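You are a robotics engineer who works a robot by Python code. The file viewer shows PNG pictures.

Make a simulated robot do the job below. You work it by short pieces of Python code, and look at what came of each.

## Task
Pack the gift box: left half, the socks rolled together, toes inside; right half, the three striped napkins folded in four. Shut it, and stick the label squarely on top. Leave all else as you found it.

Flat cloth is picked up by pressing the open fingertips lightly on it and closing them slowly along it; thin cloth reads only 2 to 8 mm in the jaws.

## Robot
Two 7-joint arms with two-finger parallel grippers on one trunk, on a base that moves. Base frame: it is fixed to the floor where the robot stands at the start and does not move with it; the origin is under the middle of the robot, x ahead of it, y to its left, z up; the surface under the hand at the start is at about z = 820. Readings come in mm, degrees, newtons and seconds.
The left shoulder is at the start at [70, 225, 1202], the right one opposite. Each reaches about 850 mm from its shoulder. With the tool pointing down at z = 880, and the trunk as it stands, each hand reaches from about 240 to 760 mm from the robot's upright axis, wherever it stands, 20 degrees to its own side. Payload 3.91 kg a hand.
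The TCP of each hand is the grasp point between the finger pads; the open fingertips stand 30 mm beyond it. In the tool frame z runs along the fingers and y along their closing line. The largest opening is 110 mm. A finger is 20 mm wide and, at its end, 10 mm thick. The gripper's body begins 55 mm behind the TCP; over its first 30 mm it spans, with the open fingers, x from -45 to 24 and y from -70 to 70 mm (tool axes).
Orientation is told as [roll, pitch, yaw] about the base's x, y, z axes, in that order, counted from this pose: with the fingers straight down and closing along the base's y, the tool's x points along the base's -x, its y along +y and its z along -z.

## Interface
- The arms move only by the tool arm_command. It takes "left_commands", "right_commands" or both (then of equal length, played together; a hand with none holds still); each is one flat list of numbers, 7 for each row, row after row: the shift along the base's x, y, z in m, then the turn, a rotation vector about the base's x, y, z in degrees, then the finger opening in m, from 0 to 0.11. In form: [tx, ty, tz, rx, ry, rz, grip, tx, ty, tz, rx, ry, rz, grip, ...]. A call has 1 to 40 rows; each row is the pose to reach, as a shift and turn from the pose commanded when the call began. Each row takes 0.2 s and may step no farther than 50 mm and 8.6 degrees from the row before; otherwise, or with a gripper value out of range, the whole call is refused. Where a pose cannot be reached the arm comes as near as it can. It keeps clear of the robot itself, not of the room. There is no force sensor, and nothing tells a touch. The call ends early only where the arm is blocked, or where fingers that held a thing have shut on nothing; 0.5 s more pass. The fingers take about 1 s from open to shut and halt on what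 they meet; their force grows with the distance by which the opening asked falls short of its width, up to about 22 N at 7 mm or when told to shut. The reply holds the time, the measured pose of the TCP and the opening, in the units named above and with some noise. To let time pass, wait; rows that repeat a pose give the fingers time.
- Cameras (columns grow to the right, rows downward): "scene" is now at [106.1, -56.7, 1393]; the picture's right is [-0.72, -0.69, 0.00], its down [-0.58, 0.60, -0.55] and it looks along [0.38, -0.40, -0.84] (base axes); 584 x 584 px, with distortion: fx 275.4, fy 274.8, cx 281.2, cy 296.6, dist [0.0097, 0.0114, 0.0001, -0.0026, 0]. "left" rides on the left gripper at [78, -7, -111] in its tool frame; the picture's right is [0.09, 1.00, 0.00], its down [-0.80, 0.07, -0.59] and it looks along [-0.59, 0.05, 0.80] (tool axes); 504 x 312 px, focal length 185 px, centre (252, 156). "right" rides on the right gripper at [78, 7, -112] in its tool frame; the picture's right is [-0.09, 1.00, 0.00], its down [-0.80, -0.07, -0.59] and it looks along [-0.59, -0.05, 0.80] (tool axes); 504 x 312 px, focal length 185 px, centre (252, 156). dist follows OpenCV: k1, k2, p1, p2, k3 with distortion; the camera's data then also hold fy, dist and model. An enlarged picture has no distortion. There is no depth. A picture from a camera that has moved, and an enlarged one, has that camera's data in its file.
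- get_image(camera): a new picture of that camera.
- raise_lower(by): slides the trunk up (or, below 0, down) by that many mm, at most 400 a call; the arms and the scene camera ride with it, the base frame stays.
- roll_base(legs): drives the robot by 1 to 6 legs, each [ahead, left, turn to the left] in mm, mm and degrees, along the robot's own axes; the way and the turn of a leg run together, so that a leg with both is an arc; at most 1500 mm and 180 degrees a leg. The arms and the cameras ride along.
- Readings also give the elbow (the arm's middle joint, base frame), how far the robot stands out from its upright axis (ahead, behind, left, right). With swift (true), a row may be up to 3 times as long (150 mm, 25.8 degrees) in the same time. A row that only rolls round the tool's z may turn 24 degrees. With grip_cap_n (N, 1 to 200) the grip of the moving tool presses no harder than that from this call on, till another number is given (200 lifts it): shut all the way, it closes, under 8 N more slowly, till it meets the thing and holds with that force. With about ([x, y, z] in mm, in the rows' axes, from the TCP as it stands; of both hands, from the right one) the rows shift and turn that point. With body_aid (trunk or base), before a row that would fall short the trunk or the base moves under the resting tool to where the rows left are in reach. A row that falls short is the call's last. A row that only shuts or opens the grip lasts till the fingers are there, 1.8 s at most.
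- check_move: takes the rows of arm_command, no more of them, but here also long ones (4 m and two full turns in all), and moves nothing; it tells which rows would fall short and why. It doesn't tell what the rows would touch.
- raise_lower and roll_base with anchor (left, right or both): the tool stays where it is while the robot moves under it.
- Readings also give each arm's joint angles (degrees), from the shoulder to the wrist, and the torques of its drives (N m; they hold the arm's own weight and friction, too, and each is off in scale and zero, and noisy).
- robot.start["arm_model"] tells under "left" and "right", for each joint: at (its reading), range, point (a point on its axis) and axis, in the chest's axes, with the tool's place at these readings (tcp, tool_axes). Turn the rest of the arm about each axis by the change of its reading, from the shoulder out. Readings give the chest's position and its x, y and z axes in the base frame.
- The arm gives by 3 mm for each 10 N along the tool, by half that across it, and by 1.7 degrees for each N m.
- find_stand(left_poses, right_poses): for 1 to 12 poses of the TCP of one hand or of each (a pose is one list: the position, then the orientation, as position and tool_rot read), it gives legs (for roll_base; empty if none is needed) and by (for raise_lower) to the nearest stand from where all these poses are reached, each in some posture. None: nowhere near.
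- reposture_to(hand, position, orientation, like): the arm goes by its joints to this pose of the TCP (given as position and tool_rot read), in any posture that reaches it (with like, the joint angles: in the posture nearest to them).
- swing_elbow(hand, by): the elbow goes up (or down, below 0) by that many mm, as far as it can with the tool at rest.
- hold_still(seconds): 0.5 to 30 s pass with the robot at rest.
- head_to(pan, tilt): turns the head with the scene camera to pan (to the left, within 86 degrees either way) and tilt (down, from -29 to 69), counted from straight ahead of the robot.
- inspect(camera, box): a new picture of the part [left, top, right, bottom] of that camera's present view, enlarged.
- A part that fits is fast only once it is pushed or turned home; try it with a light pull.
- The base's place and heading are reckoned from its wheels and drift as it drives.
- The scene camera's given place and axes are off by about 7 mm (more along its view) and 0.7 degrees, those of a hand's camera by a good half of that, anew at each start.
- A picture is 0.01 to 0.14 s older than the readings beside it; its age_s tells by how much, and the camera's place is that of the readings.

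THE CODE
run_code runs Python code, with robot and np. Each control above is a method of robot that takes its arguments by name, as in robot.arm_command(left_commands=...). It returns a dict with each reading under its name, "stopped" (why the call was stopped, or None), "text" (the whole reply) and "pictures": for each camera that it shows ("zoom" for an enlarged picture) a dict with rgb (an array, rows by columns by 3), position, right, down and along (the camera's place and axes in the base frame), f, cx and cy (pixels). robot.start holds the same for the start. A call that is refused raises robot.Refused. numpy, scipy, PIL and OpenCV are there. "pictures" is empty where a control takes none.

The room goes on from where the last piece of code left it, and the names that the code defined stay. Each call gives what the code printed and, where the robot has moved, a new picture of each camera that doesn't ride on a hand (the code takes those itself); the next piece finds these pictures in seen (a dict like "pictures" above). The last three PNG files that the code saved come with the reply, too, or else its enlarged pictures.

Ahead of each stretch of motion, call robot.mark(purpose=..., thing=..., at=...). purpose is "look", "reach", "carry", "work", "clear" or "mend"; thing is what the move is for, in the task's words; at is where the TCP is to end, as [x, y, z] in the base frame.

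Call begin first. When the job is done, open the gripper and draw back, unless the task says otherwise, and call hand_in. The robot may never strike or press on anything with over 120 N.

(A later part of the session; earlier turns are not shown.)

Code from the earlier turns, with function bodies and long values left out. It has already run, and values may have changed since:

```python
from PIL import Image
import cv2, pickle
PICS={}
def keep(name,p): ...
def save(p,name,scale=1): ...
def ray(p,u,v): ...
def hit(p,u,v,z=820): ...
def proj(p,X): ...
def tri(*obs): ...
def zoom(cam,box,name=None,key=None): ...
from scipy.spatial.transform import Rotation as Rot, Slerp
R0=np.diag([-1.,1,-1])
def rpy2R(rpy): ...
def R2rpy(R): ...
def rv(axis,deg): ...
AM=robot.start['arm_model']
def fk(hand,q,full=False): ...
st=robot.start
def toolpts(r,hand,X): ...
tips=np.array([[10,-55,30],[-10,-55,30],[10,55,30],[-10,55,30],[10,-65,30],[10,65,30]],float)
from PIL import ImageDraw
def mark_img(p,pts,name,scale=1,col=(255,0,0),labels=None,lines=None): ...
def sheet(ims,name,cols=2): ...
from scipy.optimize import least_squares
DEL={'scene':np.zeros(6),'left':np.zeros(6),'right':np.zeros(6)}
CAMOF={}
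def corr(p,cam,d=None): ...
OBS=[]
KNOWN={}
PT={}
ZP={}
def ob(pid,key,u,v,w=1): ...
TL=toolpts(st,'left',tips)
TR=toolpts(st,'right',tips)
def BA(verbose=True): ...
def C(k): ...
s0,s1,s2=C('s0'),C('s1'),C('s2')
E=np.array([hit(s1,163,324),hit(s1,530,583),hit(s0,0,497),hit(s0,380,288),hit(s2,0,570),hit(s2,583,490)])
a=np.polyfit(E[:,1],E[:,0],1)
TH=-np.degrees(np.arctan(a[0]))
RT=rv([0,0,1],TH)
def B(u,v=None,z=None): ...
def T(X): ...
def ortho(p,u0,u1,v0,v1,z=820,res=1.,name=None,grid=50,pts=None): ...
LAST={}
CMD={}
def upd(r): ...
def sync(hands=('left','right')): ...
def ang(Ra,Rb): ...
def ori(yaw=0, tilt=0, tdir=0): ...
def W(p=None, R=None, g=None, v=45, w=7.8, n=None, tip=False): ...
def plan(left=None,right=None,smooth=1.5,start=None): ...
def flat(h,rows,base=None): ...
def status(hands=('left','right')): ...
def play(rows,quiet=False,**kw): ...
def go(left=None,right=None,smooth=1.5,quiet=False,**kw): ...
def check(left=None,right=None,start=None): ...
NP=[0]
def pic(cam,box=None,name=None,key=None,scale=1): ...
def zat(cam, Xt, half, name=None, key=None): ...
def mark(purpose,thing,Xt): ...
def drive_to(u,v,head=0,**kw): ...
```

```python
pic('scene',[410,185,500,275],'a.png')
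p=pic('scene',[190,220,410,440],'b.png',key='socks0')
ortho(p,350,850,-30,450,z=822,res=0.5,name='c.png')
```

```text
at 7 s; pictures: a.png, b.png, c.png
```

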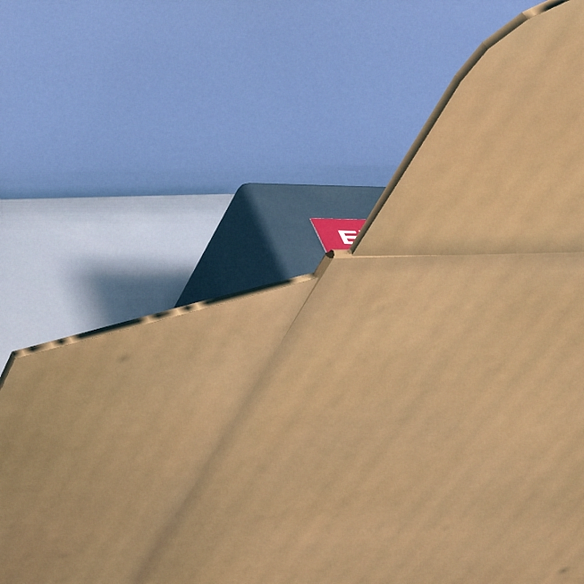

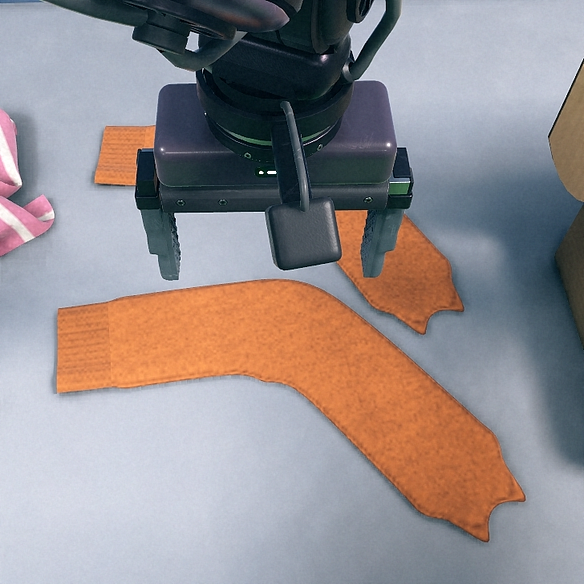

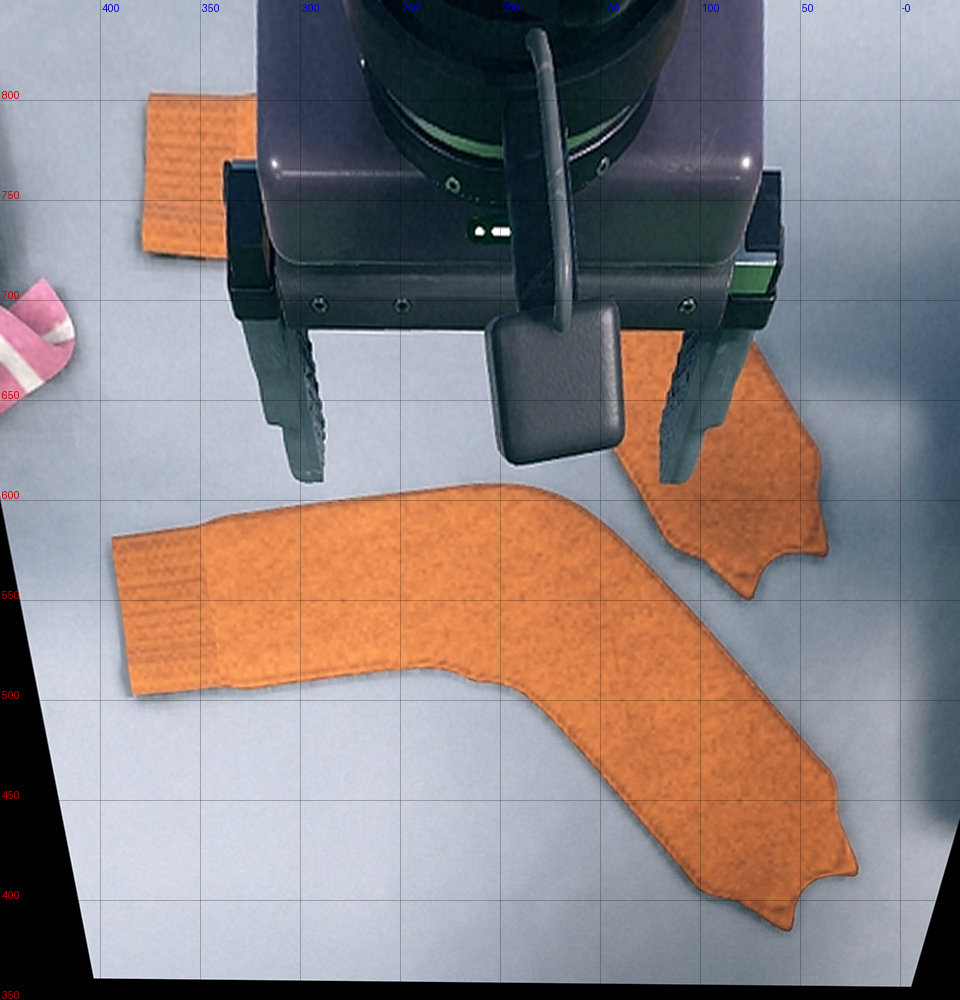

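```python
p=pic('scene',[384,160,584,420],'a.png',key='box1')
def ik(hand,P,R,q0,chest=None,welb=None):
    cp=np.array(LAST['chest position']) if chest is None else chest[0]
    ca=np.array(LAST['chest axes']).T if chest is None else chest[1]
    Pc=ca.T@(np.array(P)-cp); Rc=ca.T@R
    rg=np.array(AM[hand]['range'])
    def res(q):
        p,Rt,pts,_=fk(hand,q,True)
        U,_,Vt=np.linalg.svd(Rt@Rc.T)
        o=list(p-Pc)+list(np.degrees(Rot.from_matrix(U@Vt).as_rotvec())*3)+list((q-q0)*0.003)
        return np.array(o)
    s=least_squares(res,np.clip(q0,rg[:,0]+1.1,rg[:,1]-1.1),bounds=(rg[:,0]+1,rg[:,1]-1))
    pts=fk(hand,s.x,True)[2]@ca.T+cp
    return s.x,np.linalg.norm(s.fun[:6]),T(pts[3]),T(pts[5])
print(ik('left',B(763,339,855),ori(-2),np.array(LAST['left_joint angles'])))
print(ik('right',B(600,83,855),ori(-56),np.array(LAST['right_joint angles'])))
print(ik('right',B(600,83,855),ori(124),np.array(LAST['right_joint angles'])))
check(left=[W([763,339,900],ori(-2)),W([763,339,855])],right=[W([600,83,950],ori(-56)),W([600,83,855])])
```

```text
(array([ 109.2 ,    4.12, -146.  ,   73.56,  -36.87,   21.76, -171.  ]), np.float64(89.15700345056375), array([ 484.52,  451.77, 1284.7 ]), array([ 701.21,  315.83, 1047.9 ]))
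(array([-65.  , 131.74,  40.43, 110.26, -37.62,   8.87, 171.  ]), np.float64(129.32400490944056), array([ 391.53, -223.75, 1276.46]), array([ 570.83,  -29.62, 1050.01]))
(array([-65.  , 146.  ,  42.64, 109.19, -43.72,   7.91,  36.99]), np.float64(38.10113562615947), array([ 433.85, -165.06, 1296.74]), array([ 573.71,   38.58, 1057.75]))
10 left hand would fall short: row 4, 5, 6, 7, 8, 9, 10 (row 4: joint 3, 7 at its end (1 is at the shoulder); short by 32.0 mm and 0.0 degrees; another posture of the arm reaches the last pose; with body_aid the robot looks for a place from which the rows are in reach)
right hand would fall short: row 4, 5, 6, 7, 8, 9, 10 (row 4: joint 5, 7 at its end (1 is at the shoulder); short by 9.0 mm and 2.0 degrees; another posture of the arm reaches the last pose; with body_aid the robot looks for a place from which the rows are in reach)
at 7 s; pictures: scene, a.png
```

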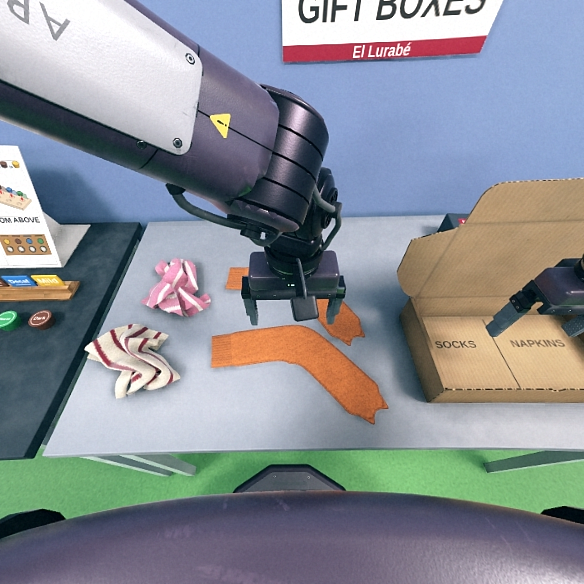

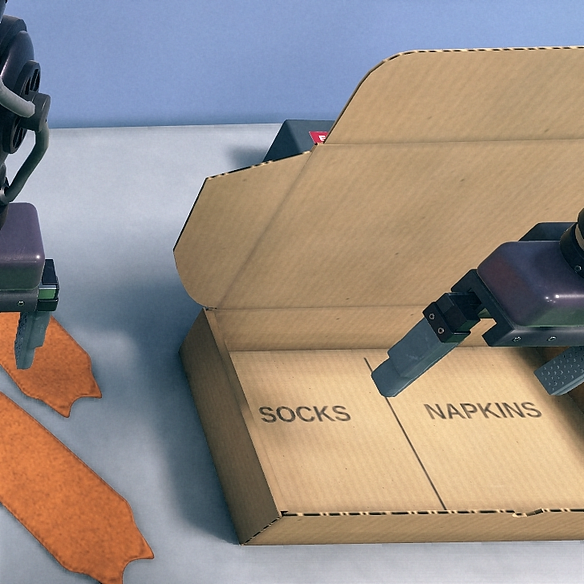

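```python
def _rot(a,t):
    x,y,z=a; K=np.array([[0,-z,y],[z,0,-x],[-y,x,0]]); return np.eye(3)+np.sin(t)*K+(1-np.cos(t))*K@K
_M={}
for h in AM:
    m=AM[h]; ax=np.array(m['axis']); ax/=np.linalg.norm(ax,axis=1)[:,None]
    U,_,Vt=np.linalg.svd(np.array(m['tool_axes']).T)
    _M[h]=(np.array(m['point']),ax,np.array(m['at']),np.array(m['tcp']),U@Vt,np.array(m['range']))
def fk(hand,q,full=False):
    pt,ax,at,tcp,ta,_=_M[hand]; R=np.eye(3); t=np.zeros(3); pts=np.zeros((7,3));axs=np.zeros((7,3))
    for i in range(7):
        pts[i]=R@pt[i]+t; axs[i]=R@ax[i]
        Ri=_rot(ax[i],np.radians(q[i]-at[i])); t=t+R@(pt[i]-Ri@pt[i]); R=R@Ri
    return (R@tcp+t,R@ta,pts,axs) if full else (R@tcp+t,R@ta)
def chest(u=None,v=None,z=None,head=0):
    if u is None: return np.array(LAST['chest position']),np.array(LAST['chest axes']).T
    return B(u+3.5,v,z),rv([0,0,1],TH+head)
def ik(hand,P,R,q0,ch=None,it=40,center=0.0):
    cp,ca=ch or chest(); Pc=ca.T@(np.array(P)-cp); Rc=ca.T@R; rg=_M[hand][5]; lo=rg[:,0]+2;hi=rg[:,1]-2
    q=np.clip(np.array(q0,float),lo,hi)
    for k in range(it):
        p,Rt,pts,axs=fk(hand,q,True)
        e=np.concatenate([Pc-p,cv2.Rodrigues(Rc@Rt.T)[0].ravel()*200])
        if np.linalg.norm(e)<0.05 and (k>6 or not center): break
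        J=np.vstack([np.cross(axs,p-pts).T,axs.T*200]); free=np.ones(7,bool)
        x=(q-(lo+hi)/2)/((hi-lo)/2); g=-center*x**7 if k<6 else np.zeros(7)
        for _ in range(3):
            Jf=J*free; Ji=Jf.T@np.linalg.inv(Jf@Jf.T+np.eye(6)*25)
            dq=np.degrees(Ji@e)+((np.eye(7)-Ji@Jf)@g)*free
            bad=((q<=lo)&(dq<0))|((q>=hi)&(dq>0))
            if not bad.any(): break
            free&=~bad
        dq*=min(1,20/max(1e-9,abs(dq).max())); q=np.clip(q+dq,lo,hi)
    return q,np.linalg.norm(e),T(ca@pts[3]+cp),T(ca@pts[5]+cp)
def iks(hand,Xt,R,ch=None,n=60,show=True):
    rg=_M[hand][5]; rng=np.random.default_rng(0); S=[]
    for i in range(n):
        s=ik(hand,B(Xt),R,rng.uniform(rg[:,0],rg[:,1]),ch)
        if s[1]<0.5 and all(abs(s[0]-t[0]).max()>20 for t in S): S.append(s)
    S.sort(key=lambda s:s[2][2])
    if show:
        print(hand,Xt,len(S))
        for s in S: print('  ',np.round(s[0]).astype(int),'elb',np.round(s[2]).astype(int))
    return S
for X in ([763,339,855],[546,351,855]):
    iks('left',X,ori(180)); 
for X in ([600,83,855],[435,75,855]):
    iks('right',X,ori(124))
print(tri((p,317,145),(C('z3'),91,141),(C('z0'),97,221)),tri((p,206,179),(C('z3'),18,173),(C('z0'),33,279)))
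for o in ([(317,145),(91,141)],[(206,179),(18,173)],[(174,254),(21,237)],[(204,309),(76,291)]):
    X,e=tri((p,*o[0]),(C('z3'),*o[1]));print(T(X),e)
```

```text
left [763, 339, 855] 8
   [  43   -7   -8   58    0 -101 -170] elb [411 403 996]
   [  44   -7  -14   56   26 -101  169] elb [ 416  400 1002]
   [  46   -7    2   53  -38 -101 -139] elb [ 423  404 1009]
   [ 57 -14 -10  32  74 -91 123] elb [ 450  363 1062]
   [ 82   0 -92  21 -82  -1 -69] elb [ 493  422 1160]
   [  89    2 -118   34  -72   22  -54] elb [ 496  433 1186]
   [ 98 -21 144  47  53  38  55] elb [ 480  345 1225]
   [  99    0 -145   49  -48   41  -30] elb [ 495  430 1233]
left [546, 351, 855] 3
   [ 83  38 -97 107 -80  -9 -22] elb [ 441  612 1169]
   [ 101   33 -120  110  -65    1  -16] elb [ 453  593 1241]
   [ 119   19 -145  113  -40   11   -5] elb [ 454  528 1328]
right [600, 83, 855] 2
   [ 83  34 -95  94 -81  -7  26] elb [ 454 -158 1167]
   [ 116   16 -144  101  -41   17   46] elb [ 464  -82 1317]
right [435, 75, 855] 3
   [  85   44 -104  130  -79  -14   51] elb [ 422 -204 1177]
   [ 106   37 -127  132  -61   -8   55] elb [ 440 -175 1258]
   [ 122   22 -145  133  -41   -2   61] elb [ 444 -111 1336]
(array([ 581.62, -243.63, 1097.79]), [0.4, 0.5, 0.4]) (array([ 602.27, -177.36, 1066.16]), [0.2, 0.4, 0.2])
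[ 627.46  -70.93 1097.04] [0.3, 0.3]
[ 628.26   -1.2  1065.86] [0.2, 0.2]
[623.06  -0.01 987.28] [1.5, 1.5]
[626.64 -57.35 899.5 ] [0.1, 0.1]
at 7 s; pictures: none, as the robot has not moved
```

```python
def boxpts(x,y,z,n=(3,5,3)):
    return np.array(np.meshgrid(np.linspace(*x,n[0]),np.linspace(*y,n[1]),np.linspace(*z,n[2]))).reshape(3,-1).T
def gmodel(g,hand='right'):
    o={}
    o['finger']=np.vstack([boxpts((-10,10),(s*g/2,s*(g/2+10)),(12,30),(2,2,3)) for s in(-1,1)]+[boxpts((-11,11),(s*g/2,s*(g/2+16)),(-55,10),(2,2,5)) for s in(-1,1)])
    o['body']=np.vstack([boxpts((-45,24),(-70,70),(-85,-55),(4,8,3)),boxpts((-45,26),(-66,66),(-112,-85),(4,8,2))])
    a=np.linspace(0,2*np.pi,12,endpoint=False)
    o['wrist']=np.vstack([np.stack([r*np.cos(a),r*np.sin(a),np.full(12,z)],1) for r,z in((44,-120),(44,-145),(52,-170),(55,-195),(45,-230))])
    cy=7 if hand=='right' else -7
    al=np.array([-.59,0,.8]);dn=np.array([-.8,0,-.59]);rt=np.array([0,1.,0])
    o['cam']=np.array([78,cy,-111.5])+boxpts((-23,23),(-23,23),(-27,2),(3,3,2))@np.array([rt,dn,al])
    return o
OBST={'table':([342,-660,700],[1022,667,818]),'wallL':([425,-72,818],[630,-59,898]),'wallR':([425,-446,818],[630,-433,898]),'wallF':([423,-446,818],[429,-59,898]),
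 'wallB':([624,-446,818],[631,-59,898]),'lid':([622,-436,898],[633,-69,1175]),'flaps':([621,-506,905],[633,1,1097])}
def bdist(X,b):
    lo,hi=np.array(b[0]),np.array(b[1]); d=np.maximum(lo-X,X-hi)
    return np.where((d<0).all(1),d.max(1),np.linalg.norm(np.maximum(d,0),axis=1))
def clear(hand,P,R,g,arm=None,skip=()):
    res={}
    for part,X in gmodel(g,hand).items():
        Xt=T(P+X@R.T)
        for n,b in OBST.items():
            if (part,n) in skip: continue
            res[(part,n)]=bdist(Xt,b).min()
    if arm is not None:
        Xt=np.vstack([np.linspace(arm[i],arm[i+1],8) for i in range(len(arm)-1)])
        for n,b in OBST.items(): res[('arm',n)]=bdist(Xt,b).min()-55
    return res
def armpts(hand,q,ch=None):
    cp,ca=ch or chest(); pts=fk(hand,q,True)[2]@ca.T+cp; return T(pts[[3,4,5]])
def sim(rows,q0=None,ch=None,thr=25,center=6,show=False):
    out={}
    for h,rr in rows.items():
        q=np.array((q0 or {}).get(h,LAST[h+'_joint angles'])); worst={};emax=0;Q=[]
        for i,(P,R,g) in enumerate(rr):
            q,e,el,wr=ik(h,P,R,q,ch,center=center); emax=max(emax,e);Q.append(q)
            if show: print(i,np.round(q).astype(int),round(e,1),np.round(el))
            for k,d in clear(h,P,R,g,armpts(h,q,ch)).items():
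                if d<worst.get(k,(1e9,))[0]: worst[k]=(round(float(d)),i)
        Q=np.array(Q)
        print(h,'rows',len(rr),'ikerr',round(emax,1),'qmin',Q.min(0).round().astype(int),'qmax',Q.max(0).round().astype(int),'\n   near',{k:v for k,v in worst.items() if v[0]<thr}); out[h]=q
    return out
Rr=ori(304,14,304)
S=iks('right',[520,70,1000],ori(304))
qa=np.array(LAST['right_joint angles']); cp,ca=chest()
for s in S:
    print(np.round(s[0]))
    for f in np.linspace(0,1,9):
        q=qa+(s[0]-qa)*f; P,R=fk('right',q); P=ca@P+cp;R=ca@R
        c=clear('right',P,R,110,armpts('right',q)); k=min(c,key=c.get)
        print('   ',np.round(T(P)),np.round(R[:,2],1),k,round(c[k]))
```

```text
right [520, 70, 1000] 3
   [ 114   42 -105  122  -82   16 -136] elb [ 412 -196 1295]
   [ -64  138   73  122  -81   17 -136] elb [ 410 -194 1300]
   [ -46  145   52  124  -63   24 -131] elb [ 386 -168 1371]
[ 114.   42. -105.  122.  -82.   16. -136.]
    [ 487. -177. 1017.] [-0. -0. -1.] ('arm', 'lid') 84
    [ 480. -172. 1000.] [ 0.1  0.1 -1. ] ('body', 'flaps') 71
    [ 484. -140.  982.] [ 0.1  0.3 -1. ] ('finger', 'wallF') 57
    [495. -89. 971.] [ 0.2  0.4 -0.9] ('finger', 'wallF') 35
    [505. -30. 970.] [ 0.1  0.5 -0.9] ('finger', 'wallL') 19
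    [510.  25. 977.] [ 0.1  0.5 -0.9] ('cam', 'flaps') -5
    [509.  65. 984.] [ 0.   0.4 -0.9] ('body', 'flaps') 38
    [510.  81. 990.] [-0.   0.2 -1. ] ('body', 'flaps') 40
    [ 520.   70. 1000.] [ 0. -0. -1.] ('body', 'flaps') 69
[ -64.  138.   73.  122.  -81.   17. -136.]
    [ 487. -177. 1017.] [-0. -0. -1.] ('arm', 'lid') 84
    [ 499. -163. 1023.] [-0.  -0.1 -1. ] ('body', 'flaps') 44
    [ 511. -143. 1025.] [-0.  -0.1 -1. ] ('body', 'flaps') 31
    [ 522. -117. 1025.] [-0.  -0.1 -1. ] ('body', 'flaps') 26
    [ 529.  -85. 1021.] [-0.  -0.1 -1. ] ('cam', 'lid') -1
    [ 533.  -50. 1016.] [-0.  -0.1 -1. ] ('cam', 'flaps') 11
    [ 533.  -11. 1009.] [-0.  -0.1 -1. ] ('body', 'flaps') 21
    [ 529.   29. 1004.] [-0.  -0.1 -1. ] ('finger', 'flaps') 25
    [ 520.   70. 1000.] [ 0. -0. -1.] ('body', 'flaps') 69
[ -46.  145.   52.  124.  -63.   24. -131.]
    [ 487. -177. 1017.] [-0. -0. -1.] ('arm', 'lid') 84
    [ 500. -164. 1025.] [ 0. -0. -1.] ('body', 'flaps') 44
    [ 513. -144. 1030.] [ 0.  -0.1 -1. ] ('body', 'flaps') 30
    [ 524. -119. 1031.] [ 0.  -0.1 -1. ] ('body', 'flaps') 25
    [ 533.  -89. 1029.] [ 0.  -0.1 -1. ] ('cam', 'lid') -1
    [ 538.  -54. 1024.] [ 0.  -0.1 -1. ] ('cam', 'lid') 7
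    [ 538.  -16. 1017.] [ 0.  -0.1 -1. ] ('body', 'flaps') 18
    [ 532.   26. 1009.] [ 0. -0. -1.] ('finger', 'flaps') 21
    [ 520.   70. 1000.] [ 0. -0. -1.] ('body', 'flaps') 69
at 7 s; pictures: none, as the robot has not moved
```

```python
def jsim(hand,qa,qb,ch=None):
    cp,ca=ch or chest()
    for f in np.linspace(0,1,9):
        q=np.array(qa)+(np.array(qb)-qa)*f; P,R=fk(hand,q); P=ca@P+cp;R=ca@R
        c=clear(hand,P,R,110,armpts(hand,q,ch)); k=min(c,key=c.get)
        print('   ',np.round(T(P)),np.round(R[:,2],1),k,round(c[k]),'elb',np.round(armpts(hand,q,ch)[0]))
Lw=[W([640,330,1010],ori(90),85),W([755,345,935],ori(178),62)]
Rw=[W([440,-60,1030],ori(70),85),W([440,50,1020],ori(150),62)]
rows=plan(Lw,Rw); qq=sim(rows,thr=60)
check(Lw,Rw)
qb=ik('right',B(545,95,950),Rr,[110,25,-130,105,-55,10,-130]); print(qb)
jsim('right',qq['right'],qb[0])
print(ik('right',B(614,91,848),Rr,qb[0]))
```

```text
left rows 25 ikerr 0.0 qmin [ 102    3 -130   49  -73   27 -156] qmax [ 150   21 -122  115  -33   42  -49] 
   near {}
right rows 25 ikerr 0.0 qmin [-37 120  -2 122 -77  25  31] qmax [ -1 136  54 142 -63  29 126] 
   near {}
23 every row is in reach
(array([ 123.16,   19.34, -125.1 ,  117.35,  -68.19,   10.36, -123.39]), np.float64(0.0009655541072469465), array([ 443.23,  -92.35, 1350.01]), array([ 519.32,  133.08, 1134.32]))
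    [ 440.   50. 1020.] [ 0. -0. -1.] ('cam', 'flaps') 87 elb [ 333. -206. 1382.]
    [ 480.  -19. 1042.] [ 0.1  0.1 -1. ] ('cam', 'lid') 53 elb [ 254. -259. 1357.]
    [ 496.  -47. 1041.] [ 0.3  0.2 -0.9] ('cam', 'lid') 44 elb [ 207. -295. 1292.]
    [ 509.  -21. 1025.] [ 0.3  0.4 -0.8] ('cam', 'lid') 28 elb [ 210. -308. 1216.]
    [ 517.   48. 1014.] [ 0.3  0.6 -0.8] ('cam', 'flaps') 16 elb [ 260. -299. 1159.]
    [ 508.  130. 1006.] [ 0.2  0.6 -0.7] ('body', 'flaps') 57 elb [ 336. -268. 1145.]
    [487. 182. 986.] [ 0.   0.5 -0.8] ('arm', 'flaps') 90 elb [ 408. -220. 1182.]
    [490. 173. 952.] [-0.   0.2 -1. ] ('finger', 'table') 100 elb [ 449. -160. 1258.]
    [545.  95. 950.] [ 0.1 -0.2 -1. ] ('body', 'flaps') 90 elb [ 443.  -92. 1350.]
(array([ 108.33,   12.42, -133.82,   96.65,  -59.22,    4.06, -133.46]), np.float64(0.0015005903380764822), array([ 480.89,  -58.92, 1281.8 ]), array([ 588.33,  129.08, 1032.32]))
at 7 s; pictures: scene
```

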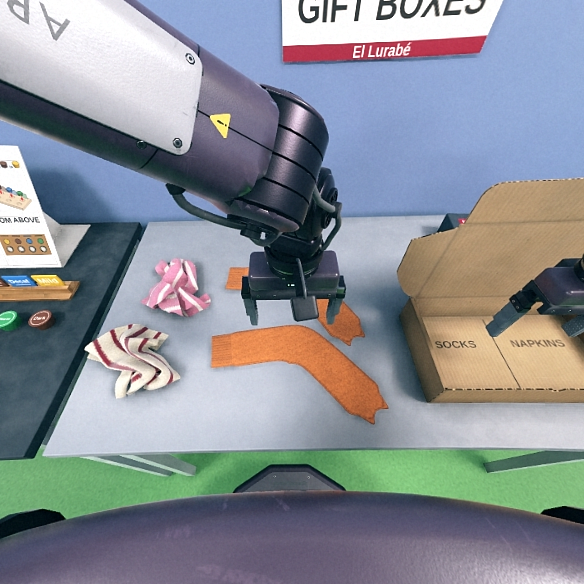

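```python
def jclear(hand,qa,qb,ch=None):
    cp,ca=ch or chest(); m=1e9; dev=0;Ps=[]
    for f in np.linspace(0,1,15):
        q=np.array(qa)+(np.array(qb)-qa)*f; P,R=fk(hand,q); P=ca@P+cp;R=ca@R;Ps.append(P)
        m=min(m,min(clear(hand,P,R,62,armpts(hand,q,ch)).values()))
    return m,np.linalg.norm(np.diff(Ps,axis=0),axis=1).sum()
qa0=np.array(LAST['right_joint angles']); out=[]
for Xa,ya in [(None,0)]+[((u,v,1030),y) for u in(400,440) for v in(-120,-40,40) for y in(0,60,250)]:
    qa=qa0
    if Xa:
        rows=plan(None,[W(np.add(Xa,T(CMD['right'][0]))/2,ori(ya/2)),W(Xa,ori(ya))])
        for P,R,g in rows['right']: qa,e,_,_=ik('right',P,R,qa,center=6)
        if e>1: continue
    for Xb in((470,110,980),(510,110,970),(545,95,950)):
        for j3 in(-105,-130):
            qb,e,_,_=ik('right',B(Xb),Rr,[110,25,j3,115,-65,10,-130])
            out.append((round(jclear('right',qa,qb)[0]),round(jclear('right',qa,qb)[1]),Xa,ya,Xb,np.round(qb).astype(int).tolist()))
for o in sorted(out,key=lambda o:-o[0])[:14]: print(o)
print([o for o in out if o[2] is None])
```

```text
(83, 320, (440, -40, 1030), 250, (470, 110, 980), [118, 23, -108, 130, -82, 11, -111])
(82, 363, (440, -40, 1030), 250, (470, 110, 980), [125, 21, -114, 131, -74, 14, -110])
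(73, 372, (440, -120, 1030), 250, (470, 110, 980), [125, 21, -114, 131, -74, 14, -110])
(71, 436, (440, 40, 1030), 250, (470, 110, 980), [125, 21, -114, 131, -74, 14, -110])
(70, 396, (440, 40, 1030), 250, (470, 110, 980), [118, 23, -108, 130, -82, 11, -111])
(68, 374, (440, -40, 1030), 250, (510, 110, 970), [123, 20, -118, 123, -73, 12, -117])
(66, 330, (440, -120, 1030), 250, (470, 110, 980), [118, 23, -108, 130, -82, 11, -111])
(66, 329, (440, -40, 1030), 250, (510, 110, 970), [116, 23, -111, 122, -81, 8, -119])
(64, 373, (440, -120, 1030), 250, (510, 110, 970), [123, 20, -118, 123, -73, 12, -117])
(61, 330, (440, -120, 1030), 250, (510, 110, 970), [116, 23, -111, 122, -81, 8, -119])
(58, 363, (440, -40, 1030), 0, (470, 110, 980), [125, 21, -114, 131, -74, 14, -110])
(57, 388, (440, -40, 1030), 250, (545, 95, 950), [121, 21, -123, 117, -71, 9, -124])
(53, 410, (440, 40, 1030), 250, (510, 110, 970), [116, 23, -111, 122, -81, 8, -119])
(52, 344, (440, -40, 1030), 250, (545, 95, 950), [114, 24, -115, 116, -79, 5, -126])
[(16, 395, None, 0, (470, 110, 980), [118, 23, -108, 130, -82, 11, -111]), (23, 437, None, 0, (470, 110, 980), [125, 21, -114, 131, -74, 14, -110]), (-3, 387, None, 0, (510, 110, 970), [116, 23, -111, 122, -81, 8, -119]), (3, 429, None, 0, (510, 110, 970), [123, 20, -118, 123, -73, 12, -117]), (-5, 389, None, 0, (545, 95, 950), [114, 24, -115, 116, -79, 5, -126]), (-4, 429, None, 0, (545, 95, 950), [121, 21, -123, 117, -71, 9, -124])]
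at 7 s; pictures: none, as the robot has not moved
```

```python
Lw=[W([640,330,1010],ori(90),85),W([755,345,935],ori(178),62)]
Rw=[W([450,-110,1025],ori(125),85,w=8.4),W([440,-40,1030],ori(250),62,w=8.4)]
rows=plan(Lw,Rw); qq=sim(rows,thr=60)
mark('reach','the far sock',[755,345,935])
play(rows)
qb=ik('right',B(510,110,970),Rr,[110,25,-118,115,-65,10,-130])[0]
cl=jclear('right',LAST['right_joint angles'],qb); print(cl,qb)
def repost(hand,Xt,R,like=None):
    kw={} if like is None else dict(like=[float(x) for x in like])
    r=upd(robot.reposture_to(hand=hand,position=[float(x) for x in B(Xt)],orientation=[float(x) for x in R2rpy(R)],**kw)); sync([hand]); print(r['stopped'],r['time_s']); status([hand])
if cl[0]>45:
    mark('reach','the far sock',[510,110,970])
    repost('right',[510,110,970],Rr,qb)
pic('left',name='a.png',key='l1',scale=2);pic('right',name='b.png',key='r1',scale=2)
```

```text
left rows 32 ikerr 0.0 qmin [ 102    3 -130   49  -73   27 -156] qmax [ 150   21 -122  115  -33   42  -49] 
   near {}
right rows 32 ikerr 0.0 qmin [-13 123  -4 122 -69  25 -91] qmax [  2 128  28 142 -63  29 124] 
   near {}
t 14.3 rows 32
left T [753.8 346.3 934.9] tip [753.7 346.3 904.9] err [-1.2  1.3 -0.1] aerr 0.3 open 63.9 q [ 104    8 -124   53  -72   30  -47] elb [ 489  469 1261]
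right T [ 438.5  -38.4 1031.4] tip [ 438.5  -38.5 1001.4] err [-1.5  1.6  1.4] aerr 0.1 open 63.9 q [ -5 132  18 144 -58  31 -88] elb [ 232 -226 1406]
(np.float64(64.77273766400697), np.float64(347.4341860199952)) [ 120.01   21.61 -114.64  123.01  -77.11   10.21 -117.91]
Traceback (most recent call last):
  File "code17", line 13, in <module>
    repost('right',[510,110,970],Rr,qb)
    ~~~~~~^^^^^^^^^^^^^^^^^^^^^^^^^^^^^
  File "code17", line 10, in repost
    r=upd(robot.reposture_to(hand=hand,position=[float(x) for x in B(Xt)],orientation=[float(x) for x in R2rpy(R)],**kw)); sync([hand]); print(r['stopped'],r['time_s']); status([hand])
          ~~~~~~~~~~~~~~~~~~^^^^^^^^^^^^^^^^^^^^^^^^^^^^^^^^^^^^^^^^^^^^^^^^^^^^^^^^^^^^^^^^^^^^^^^^^^^^^^^^^^^^^^^^^^^^
Refused: it found no way there; nothing moved
at 14 s; pictures: scene
```

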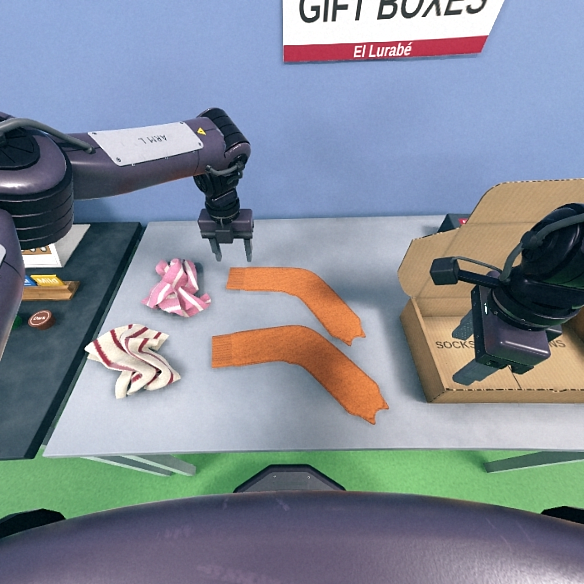

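```python
jsim('right',LAST['right_joint angles'],qb)
pl=pic('left',name='a.png',key='l1',scale=2);pr=pic('right',name='b.png',key='r1',scale=2)
ps=pic('scene',[190,220,410,440],key='socks1')
ortho(ps,350,850,-30,450,z=822,res=0.5,name='c.png')
check(None,[W([510,110,970],Rr),W([600,83,900]),W([614,91,848])])
```

```text
[ 435.  -37. 1033.] [ 0. -0. -1.] ('finger', 'wallL') 105 elb [ 233. -225. 1406.]
    [ 455.  -52. 1039.] [ 0.2  0.2 -1. ] ('finger', 'flaps') 97 elb [ 190. -270. 1347.]
    [ 471.  -38. 1033.] [ 0.3  0.3 -0.9] ('finger', 'flaps') 82 elb [ 183. -299. 1274.]
    [ 484.    7. 1024.] [ 0.3  0.5 -0.8] ('finger', 'flaps') 67 elb [ 213. -307. 1209.]
    [ 489.   69. 1019.] [ 0.2  0.6 -0.8] ('body', 'flaps') 65 elb [ 273. -296. 1169.]
    [ 480.  128. 1012.] [ 0.1  0.6 -0.8] ('body', 'flaps') 74 elb [ 344. -267. 1166.]
    [468. 162. 995.] [ 0.   0.4 -0.9] ('body', 'flaps') 111 elb [ 407. -222. 1201.]
    [473. 157. 973.] [-0.   0.2 -1. ] ('finger', 'table') 123 elb [ 445. -165. 1263.]
    [510. 110. 970.] [ 0.1 -0.2 -1. ] ('finger', 'table') 120 elb [ 448. -101. 1338.]
11 right hand would fall short: row 6, 7, 8, 9, 10, 11 (row 6: joint 2, 5 at its end (1 is at the shoulder); short by 14.0 mm and 4.0 degrees; another posture of the arm reaches the last pose; with body_aid the robot looks for a place from which the rows are in reach)
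at 14 s; pictures: scene, a.png, b.png, c.png
```

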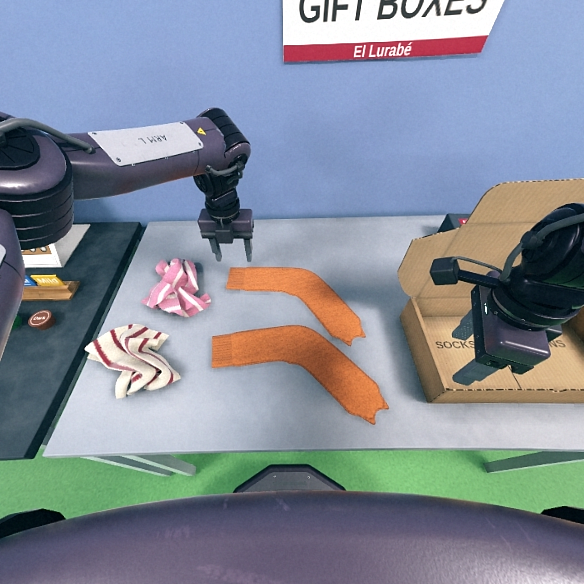

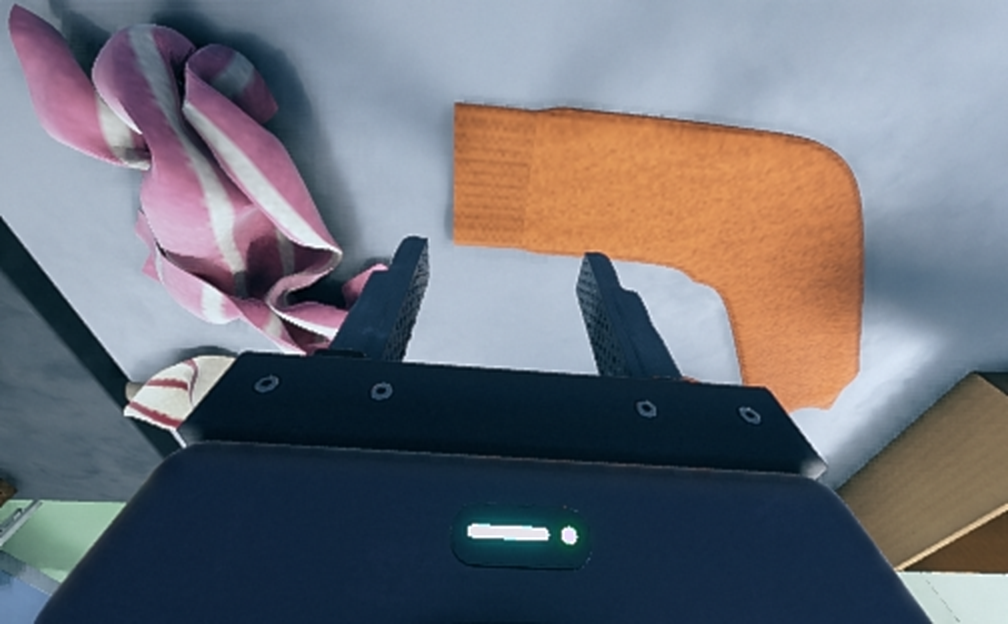

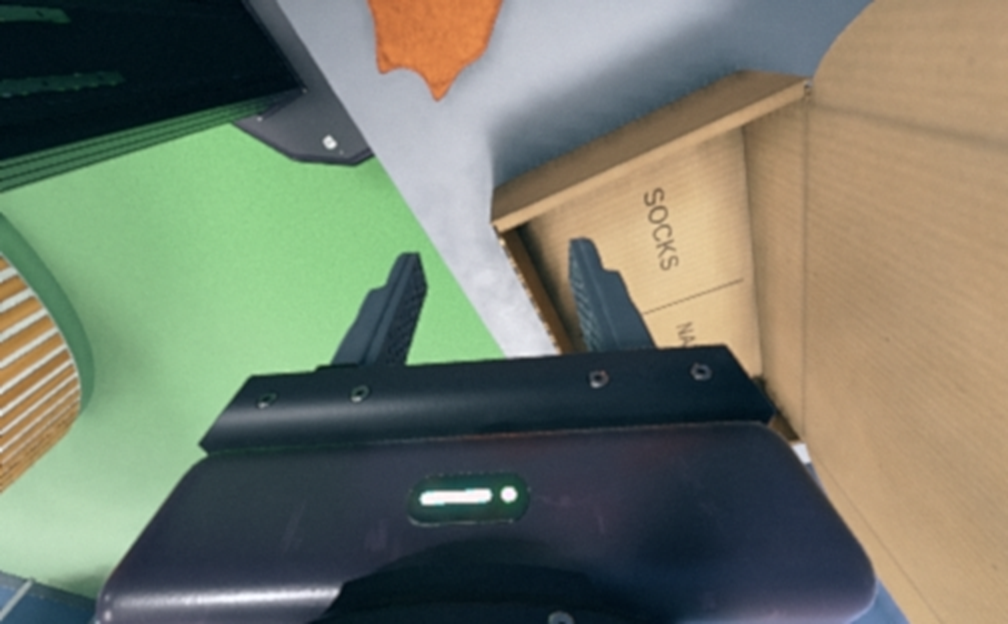

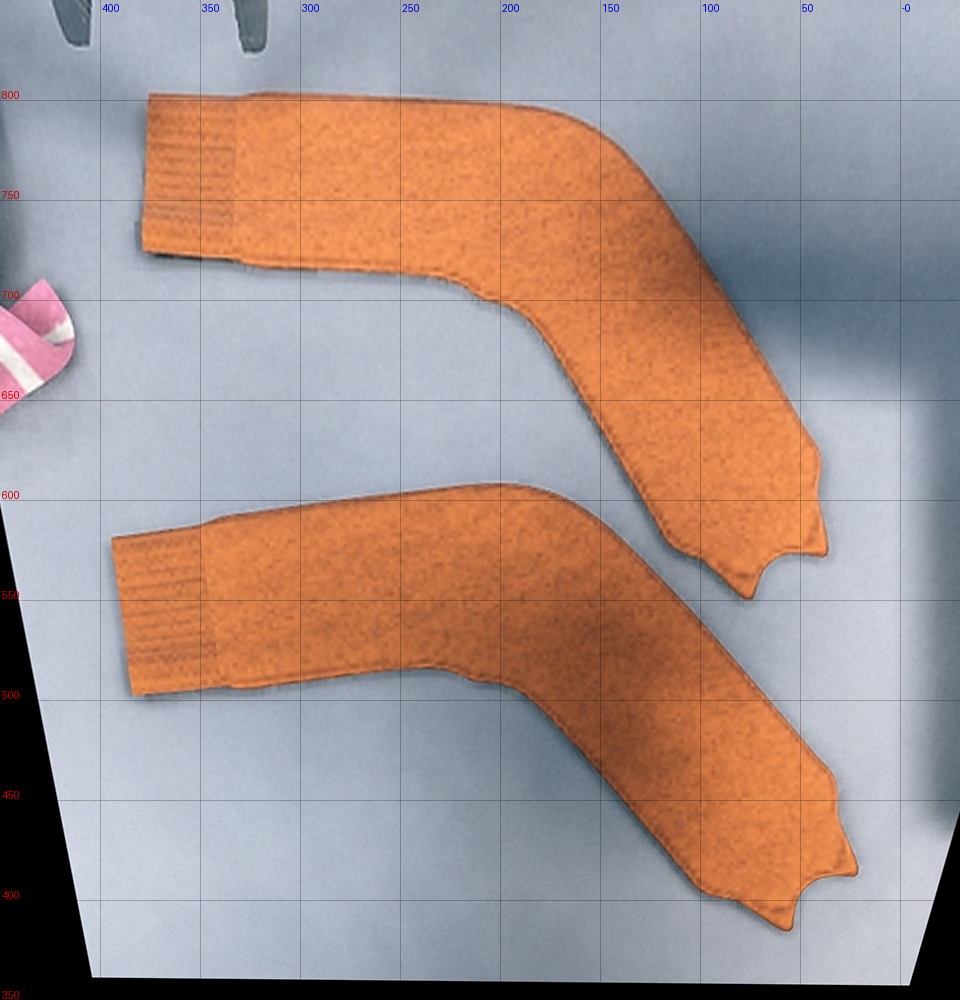

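```python
qa0=np.array(LAST['right_joint angles']); out=[]
for Xa in [(u,v,z) for u in(420,450,480) for v in(40,90,140) for z in(940,990)]:
  for Ra,nm in ((ori(290),'v290'),(ori(304,10,304),'t')):
    qa=qa0
    rows=plan(None,[W([435,20,1010],ori(270)),W(Xa,Ra)])
    for P,R,g in rows['right']: qa,e,_,_=ik('right',P,R,qa,center=6)
    if e>1: continue
    for Xb in((470,110,950),(510,110,950)):
            qb,e,_,_=ik('right',B(Xb),Rr,[115,22,-125,115,-65,10,-130]); j=jclear('right',qa,qb)
            out.append((round(j[0]),round(j[1]),Xa,nm,np.round(qa).astype(int).tolist(),Xb,np.round(qb).astype(int).tolist()))
for o in sorted(out,key=lambda o:-o[0])[:14]: print(o)
pr=C('r1'); print('basket',[T(hit(pr,u,v,z)) for u,v in((46,185),(20,130),(10,235)) for z in (0,300,450)])
```

```text
(68, 564, (420, 90, 990), 'v290', [-63, 138, 77, 142, -77, 17, -101], (470, 110, 950), [121, 19, -117, 130, -72, 8, -109])
(68, 482, (450, 40, 990), 'v290', [-41, 134, 50, 140, -64, 20, -113], (470, 110, 950), [121, 19, -117, 130, -72, 8, -109])
(67, 519, (450, 40, 990), 't', [-42, 143, 54, 142, -68, 15, -119], (470, 110, 950), [121, 19, -117, 130, -72, 8, -109])
(59, 571, (420, 90, 990), 'v290', [-63, 138, 77, 142, -77, 17, -101], (510, 110, 950), [121, 19, -120, 123, -72, 9, -117])
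(54, 486, (450, 40, 990), 'v290', [-41, 134, 50, 140, -64, 20, -113], (510, 110, 950), [121, 19, -120, 123, -72, 9, -117])
(53, 567, (450, 90, 990), 'v290', [-47, 144, 58, 137, -62, 20, -104], (470, 110, 950), [121, 19, -117, 130, -72, 8, -109])
(52, 524, (450, 40, 990), 't', [-42, 143, 54, 142, -68, 15, -119], (510, 110, 950), [121, 19, -120, 123, -72, 9, -117])
(51, 519, (480, 40, 990), 'v290', [-41, 137, 48, 134, -63, 21, -117], (470, 110, 950), [121, 19, -117, 130, -72, 8, -109])
(48, 575, (420, 90, 940), 'v290', [-56, 145, 57, 141, -62, 8, -100], (470, 110, 950), [121, 19, -117, 130, -72, 8, -109])
(48, 558, (480, 40, 990), 't', [-43, 144, 52, 136, -68, 15, -124], (470, 110, 950), [121, 19, -117, 130, -72, 8, -109])
(42, 561, (480, 40, 990), 't', [-43, 144, 52, 136, -68, 15, -124], (510, 110, 950), [121, 19, -120, 123, -72, 9, -117])
(40, 581, (420, 90, 940), 'v290', [-56, 145, 57, 141, -62, 8, -100], (510, 110, 950), [121, 19, -120, 123, -72, 9, -117])
(40, 605, (450, 90, 940), 'v290', [-57, 145, 56, 135, -62, 10, -105], (470, 110, 950), [121, 19, -117, 130, -72, 8, -109])
(39, 573, (450, 90, 990), 'v290', [-47, 144, 58, 137, -62, 20, -104], (510, 110, 950), [121, 19, -120, 123, -72, 9, -117])
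basket [array([-1633.63,  -254.93,     0.  ]), array([-1081.65,  -179.54,   300.  ]), array([-805.66, -141.85,  450.  ]), array([-1246.42,   157.16,     0.  ]), array([-795.82,  124.65,  300.  ]), array([-570.52,  108.4 ,  450.  ]), array([-2801.39,  -573.48,     0.  ]), array([-1943.67,  -414.69,   300.  ]), array([-1514.81,  -335.29,   450.  ])]
at 14 s; pictures: none, as the robot has not moved
```

```python
mark('reach','the far sock',[470,110,960])
done=False
for Xb,Rb,seed in [((490,110,950),Rr,[110,22,-135,115,-60,10,-130]),((470,110,960),ori(304),[120,22,-135,125,-55,10,-120]),((470,90,940),ori(304),[105,35,-115,125,-70,0,-120]),((460,40,980),ori(290),[105,40,-110,125,-72,0,-120])]:
    qb,e,el,_=ik('right',B(Xb),Rb,seed); j=jclear('right',LAST['right_joint angles'],qb); print(Xb,np.round(qb),e,j)
    if j[0]<45: continue
    try: repost('right',Xb,Rb,qb); done=True; break
    except robot.Refused as ex: print(ex)
```

```text
(490, 110, 950) [ 124.   18. -122.  127.  -68.   10. -112.] 0.007956734014222148 (np.float64(72.87934605226279), np.float64(404.85743086290495))
it found no way there; nothing moved
(470, 110, 960) [ 131.   28. -127.  131.  -56.   17. -117.] 7.014933674208506e-05 (np.float64(78.73990636962455), np.float64(388.633825086716))
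it found no way there; nothing moved
(470, 90, 940) [ 111.   39. -112.  131.  -73.    7. -125.] 0.033575375343428804 (np.float64(79.26476077288646), np.float64(282.4831510429566))
None 18.8
right T [470.2  90.5 940.1] tip [470.2  90.5 910.1] err [0. 0. 0.] aerr 0.0 open 63.9 q [ 113   38 -113  131  -72    8 -123] elb [ 426 -180 1292]
at 19 s; pictures: scene
```

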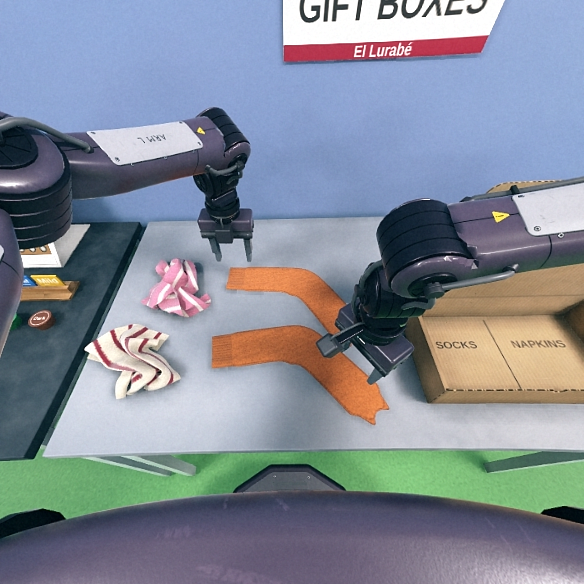

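```python
def tiles(items,name,cols=3,S=300):
    # items: (cam, table point, half mm) -> square tiles of S px, each kept as its own picture; cross = prediction
    ims=[];keys=[]
    for it in items:
        cam,Xt,half=it[:3]
        q=zat(cam,Xt,half*1.05); p=dict(q['raw']); u,v=proj(q,B(Xt))[0]
        s=half*q['f']/((B(Xt)-q['position'])@q['along']); k=S/(2*s)
        M=np.array([[k,0,S/2-k*u+(k-1)/2],[0,k,S/2-k*v+(k-1)/2]])
        p['rgb']=cv2.warpAffine(p['rgb'],M,(S,S),flags=cv2.INTER_CUBIC); p['f']=q['f']*k; p['cx']=S/2+(q['cx']-u)*k; p['cy']=S/2+(q['cy']-v)*k
        NP[0]+=1; key=f't{NP[0]}'; PICS[key]=p;CAMOF[key]=cam; keys.append(key)
        im=Image.fromarray(p['rgb']); d=ImageDraw.Draw(im)
        for a in(-12,6): d.line([S/2+a,S/2,S/2+a+6,S/2],fill=(0,255,0)); d.line([S/2,S/2+a,S/2,S/2+a+6],fill=(0,255,0))
        d.text((3,3),f'{key} {cam}',fill=(255,255,0)); d.rectangle([0,0,S-1,S-1],outline=(0,0,0)); ims.append(im)
    sheet(ims,name,cols); return keys
pr=pic('right',name='b.png',key='r2',scale=2)
tl=toolpts(LAST,'left',[[-10,-32,30],[-10,32,30]]); 
print(tiles([('scene',[803,376,821],20),('left',[803,376,821],20),('scene',[724,379,821],20),('left',[724,379,821],20),
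 ('scene',[385,56,821],20),('right',[385,56,821],20),('scene',[413,22,821],20),('right',[413,22,821],20),
 ('scene',T(tl[0]),20),('scene',T(tl[1]),20),('scene',[502,384,821],20),('right',[502,384,821],20)],'a.png',4))
```

```text
['t10', 't13', 't16', 't19', 't22', 't25', 't28', 't31', 't34', 't37', 't40', 't43']
at 19 s; pictures: b.png, a.png
```

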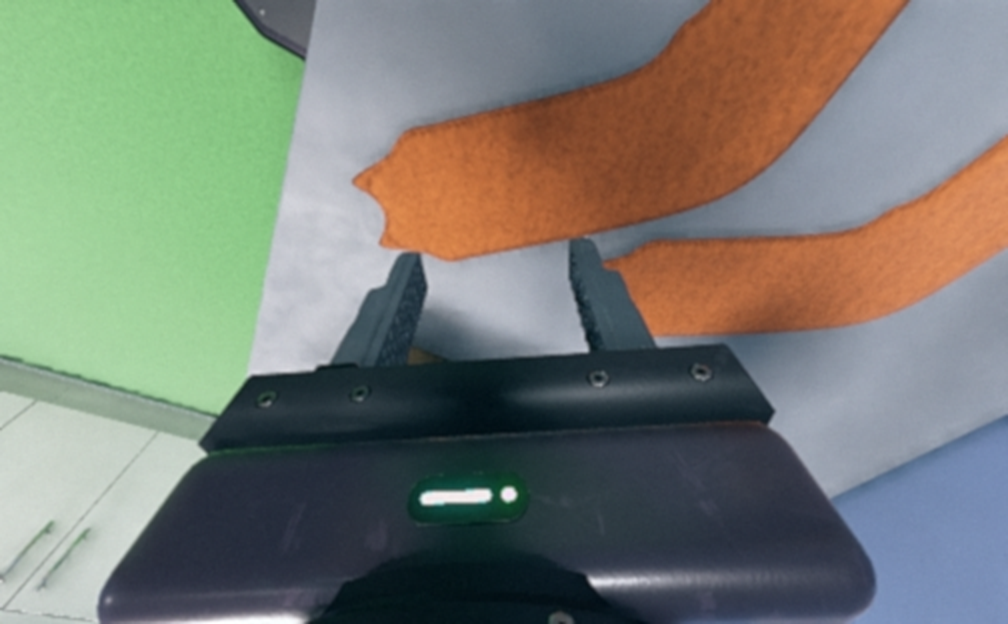

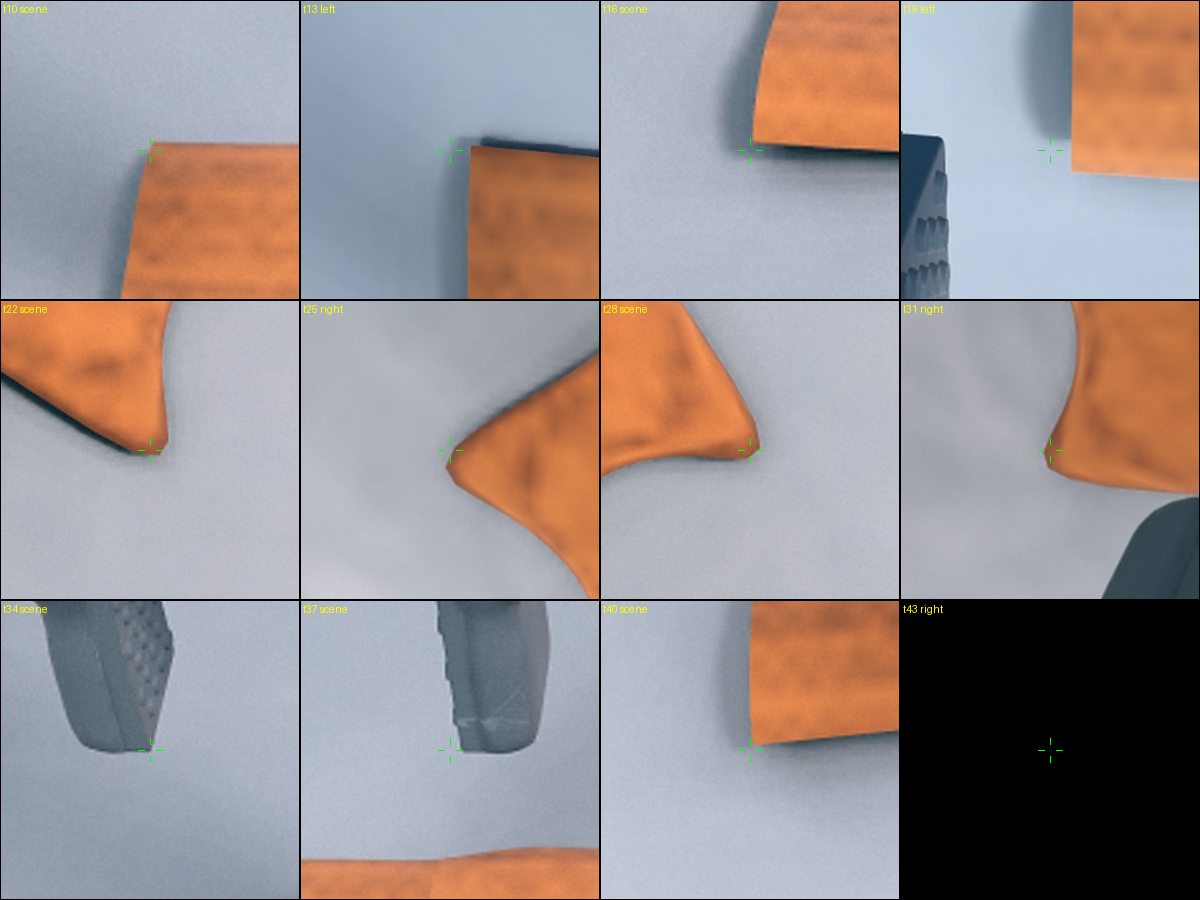

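```python
ob('cA','t10',152,143);ob('cA','t13',171,146);ob('cB','t16',153,142);ob('cB','t19',172,171)
ob('tA','t22',162,151);ob('tA','t25',147,167);ob('tB','t28',157,152);ob('tB','t31',146,162)
KNOWN['La']=tl[0];KNOWN['Lb']=tl[1];ob('La','t34',150,151);ob('Lb','t37',162,151)
BA(False)
for k in('cA','cB','tA','tB'): print(k,T(PT[k]))
def dirv(a): return np.array([np.cos(np.radians(a)),np.sin(np.radians(a)),0])
cuff2=np.array([764,377.,0]); toe2=np.array([562.5,56,0]); aL2=88.; aF2=33.5
GL=cuff2-dirv(aL2)*42; GR=toe2+dirv(aF2)*47
RL=ori(178); RR=ori(303.5,12,303.5)
Lw=[W(GL+[0,0,880],RL,62,tip=True),W(GL+[0,0,840],RL,62,v=20,tip=True)]
Rw=[W(GR+[-20,0,885],RR,62,tip=True),W(GR+[0,0,840],RR,62,v=20,tip=True)]
rows=plan(Lw,Rw); sim(rows,thr=60); check(Lw+[W(GL+[0,0,818],tip=True)],Rw+[W(GR+[0,0,818],tip=True)])
```

```text
scene [-0.34 -0.45  0.89 -9.48  7.14  5.81] sd [0.22 0.2  0.12 2.26 2.3  0.7 ]
left [ 0.08 -0.13 -0.33  1.31 -1.31  3.5 ] sd [0.32 0.28 0.22 0.99 1.   0.96]
right [ 0.05 -0.11  0.11  3.52 -0.39 -2.37] sd [0.28 0.35 0.19 1.21 0.96 0.98]
FLb [ 394.28 -180.26  809.15] [3.4  3.24 8.63]
FLt [ 391.03 -177.64  896.52] [1.25 1.14 2.08]
FRb [ 281.86 -551.42  818.38] [1.36 4.9  7.02]
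FRt [ 281.29 -544.51  900.19] [1.21 5.12 6.19]
cA [876.35 132.87 822.  ] [0.77 0.76 2.04]
cB [799.36 158.18 824.48] [0.85 0.79 1.54]
divB [ 517.85 -414.36  823.42] [2.99 2.61 4.02]
tA [384.8  -56.2  821.26] [0.68 1.14 2.8 ]
tB [402.13 -95.8  821.87] [0.66 1.55 3.15]
toe1 [386.86 -55.   817.76] [1.71 1.39 3.51]
toe2 [404.04 -96.25 819.82] [1.71 1.37 3.28]
cA [803.69 373.78 822.  ]
cB [722.69 376.44 824.48]
tA [385.08  54.2  821.26]
tB [412.85  21.07 821.87]
left rows 7 ikerr 0.0 qmin [  93    2 -124   39  -72   26  -51] qmax [ 102    7 -122   50  -70   30  -47] 
   near {('finger', 'table'): (22, 6)}
right rows 7 ikerr 0.0 qmin [ 106   21 -125  101  -71    1 -136] qmax [ 114   36 -116  128  -67    8 -125] 
   near {('finger', 'table'): (20, 6), ('body', 'flaps'): (52, 6)}
6 every row is in reach
at 19 s; pictures: scene
```

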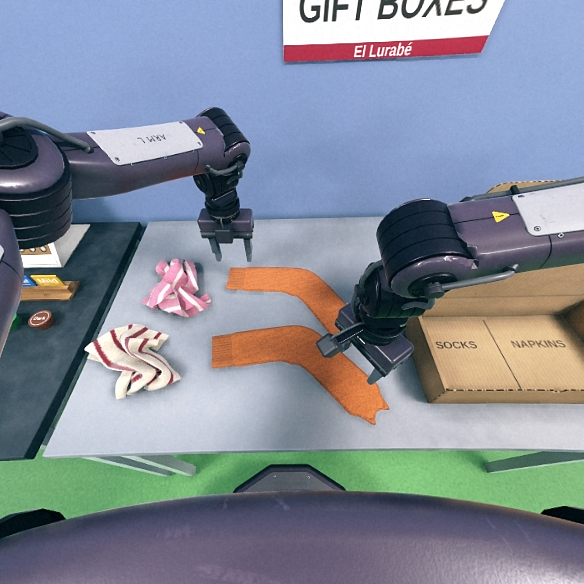

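```python
def torq(h): return np.array(LAST[h+'_joint torques'])
def force(h,t0):
    cp,ca=chest(); p,Rt,pts,axs=fk(h,LAST[h+'_joint angles'],True)
    J=np.cross(axs,(p+30*Rt[:,2]-pts)/1000)
    return T(ca@np.linalg.lstsq(J,torq(h)-t0,rcond=None)[0])
Lw=[W(GL+[0,0,870],RL,62,tip=True),W(GL+[0,0,828],RL,62,v=15,tip=True)]
Rw=[W(GR+[-10,0,875],RR,62,tip=True),W(GR+[0,0,830],RR,62,v=15,tip=True)]
mark('reach','the far sock',GL+[0,0,850])
go(Lw,Rw)
t0={h:torq(h) for h in CMD}
go([W(GL+[0,0,820],v=4,tip=True)],[W(GR+[0,0,822],v=4,tip=True)],smooth=1)
for h in CMD: print(force(h,t0[h]))
pic('left',[150,60,354,186],'a.png');pic('right',[150,60,354,186],'b.png')
```

```text
t 21.4 rows 8
left T [761.2 336.5 858.2] tip [761.1 336.5 828.2] err [-1.3  1.4  0.2] aerr 0.3 open 63.9 q [  94    4 -127   44  -66   28  -47] elb [ 496  444 1212]
right T [598.1  87.3 859.7] tip [601.5  82.1 830.4] err [-0.2  0.1  0.4] aerr 0.3 open 63.9 q [ 105   20 -125  101  -67    0 -135] elb [ 476  -97 1265]
t 22.8 rows 3
left T [761.1 336.5 852.9] tip [761.  336.6 822.9] err [-1.4  1.5  2.9] aerr 0.3 open 61.4 q [  93    3 -127   43  -65   29  -47] elb [ 496  441 1207]
right T [598.1  87.6 853. ] tip [601.7  82.5 823.7] err [-0.2  0.5  1.7] aerr 0.4 open 62.0 q [ 104   20 -125  101  -66   -1 -136] elb [ 476  -97 1261]
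[ 1.01 -0.67 -6.3 ]
[ 0.84  0.1  -5.92]
at 23 s; pictures: scene, a.png, b.png
```

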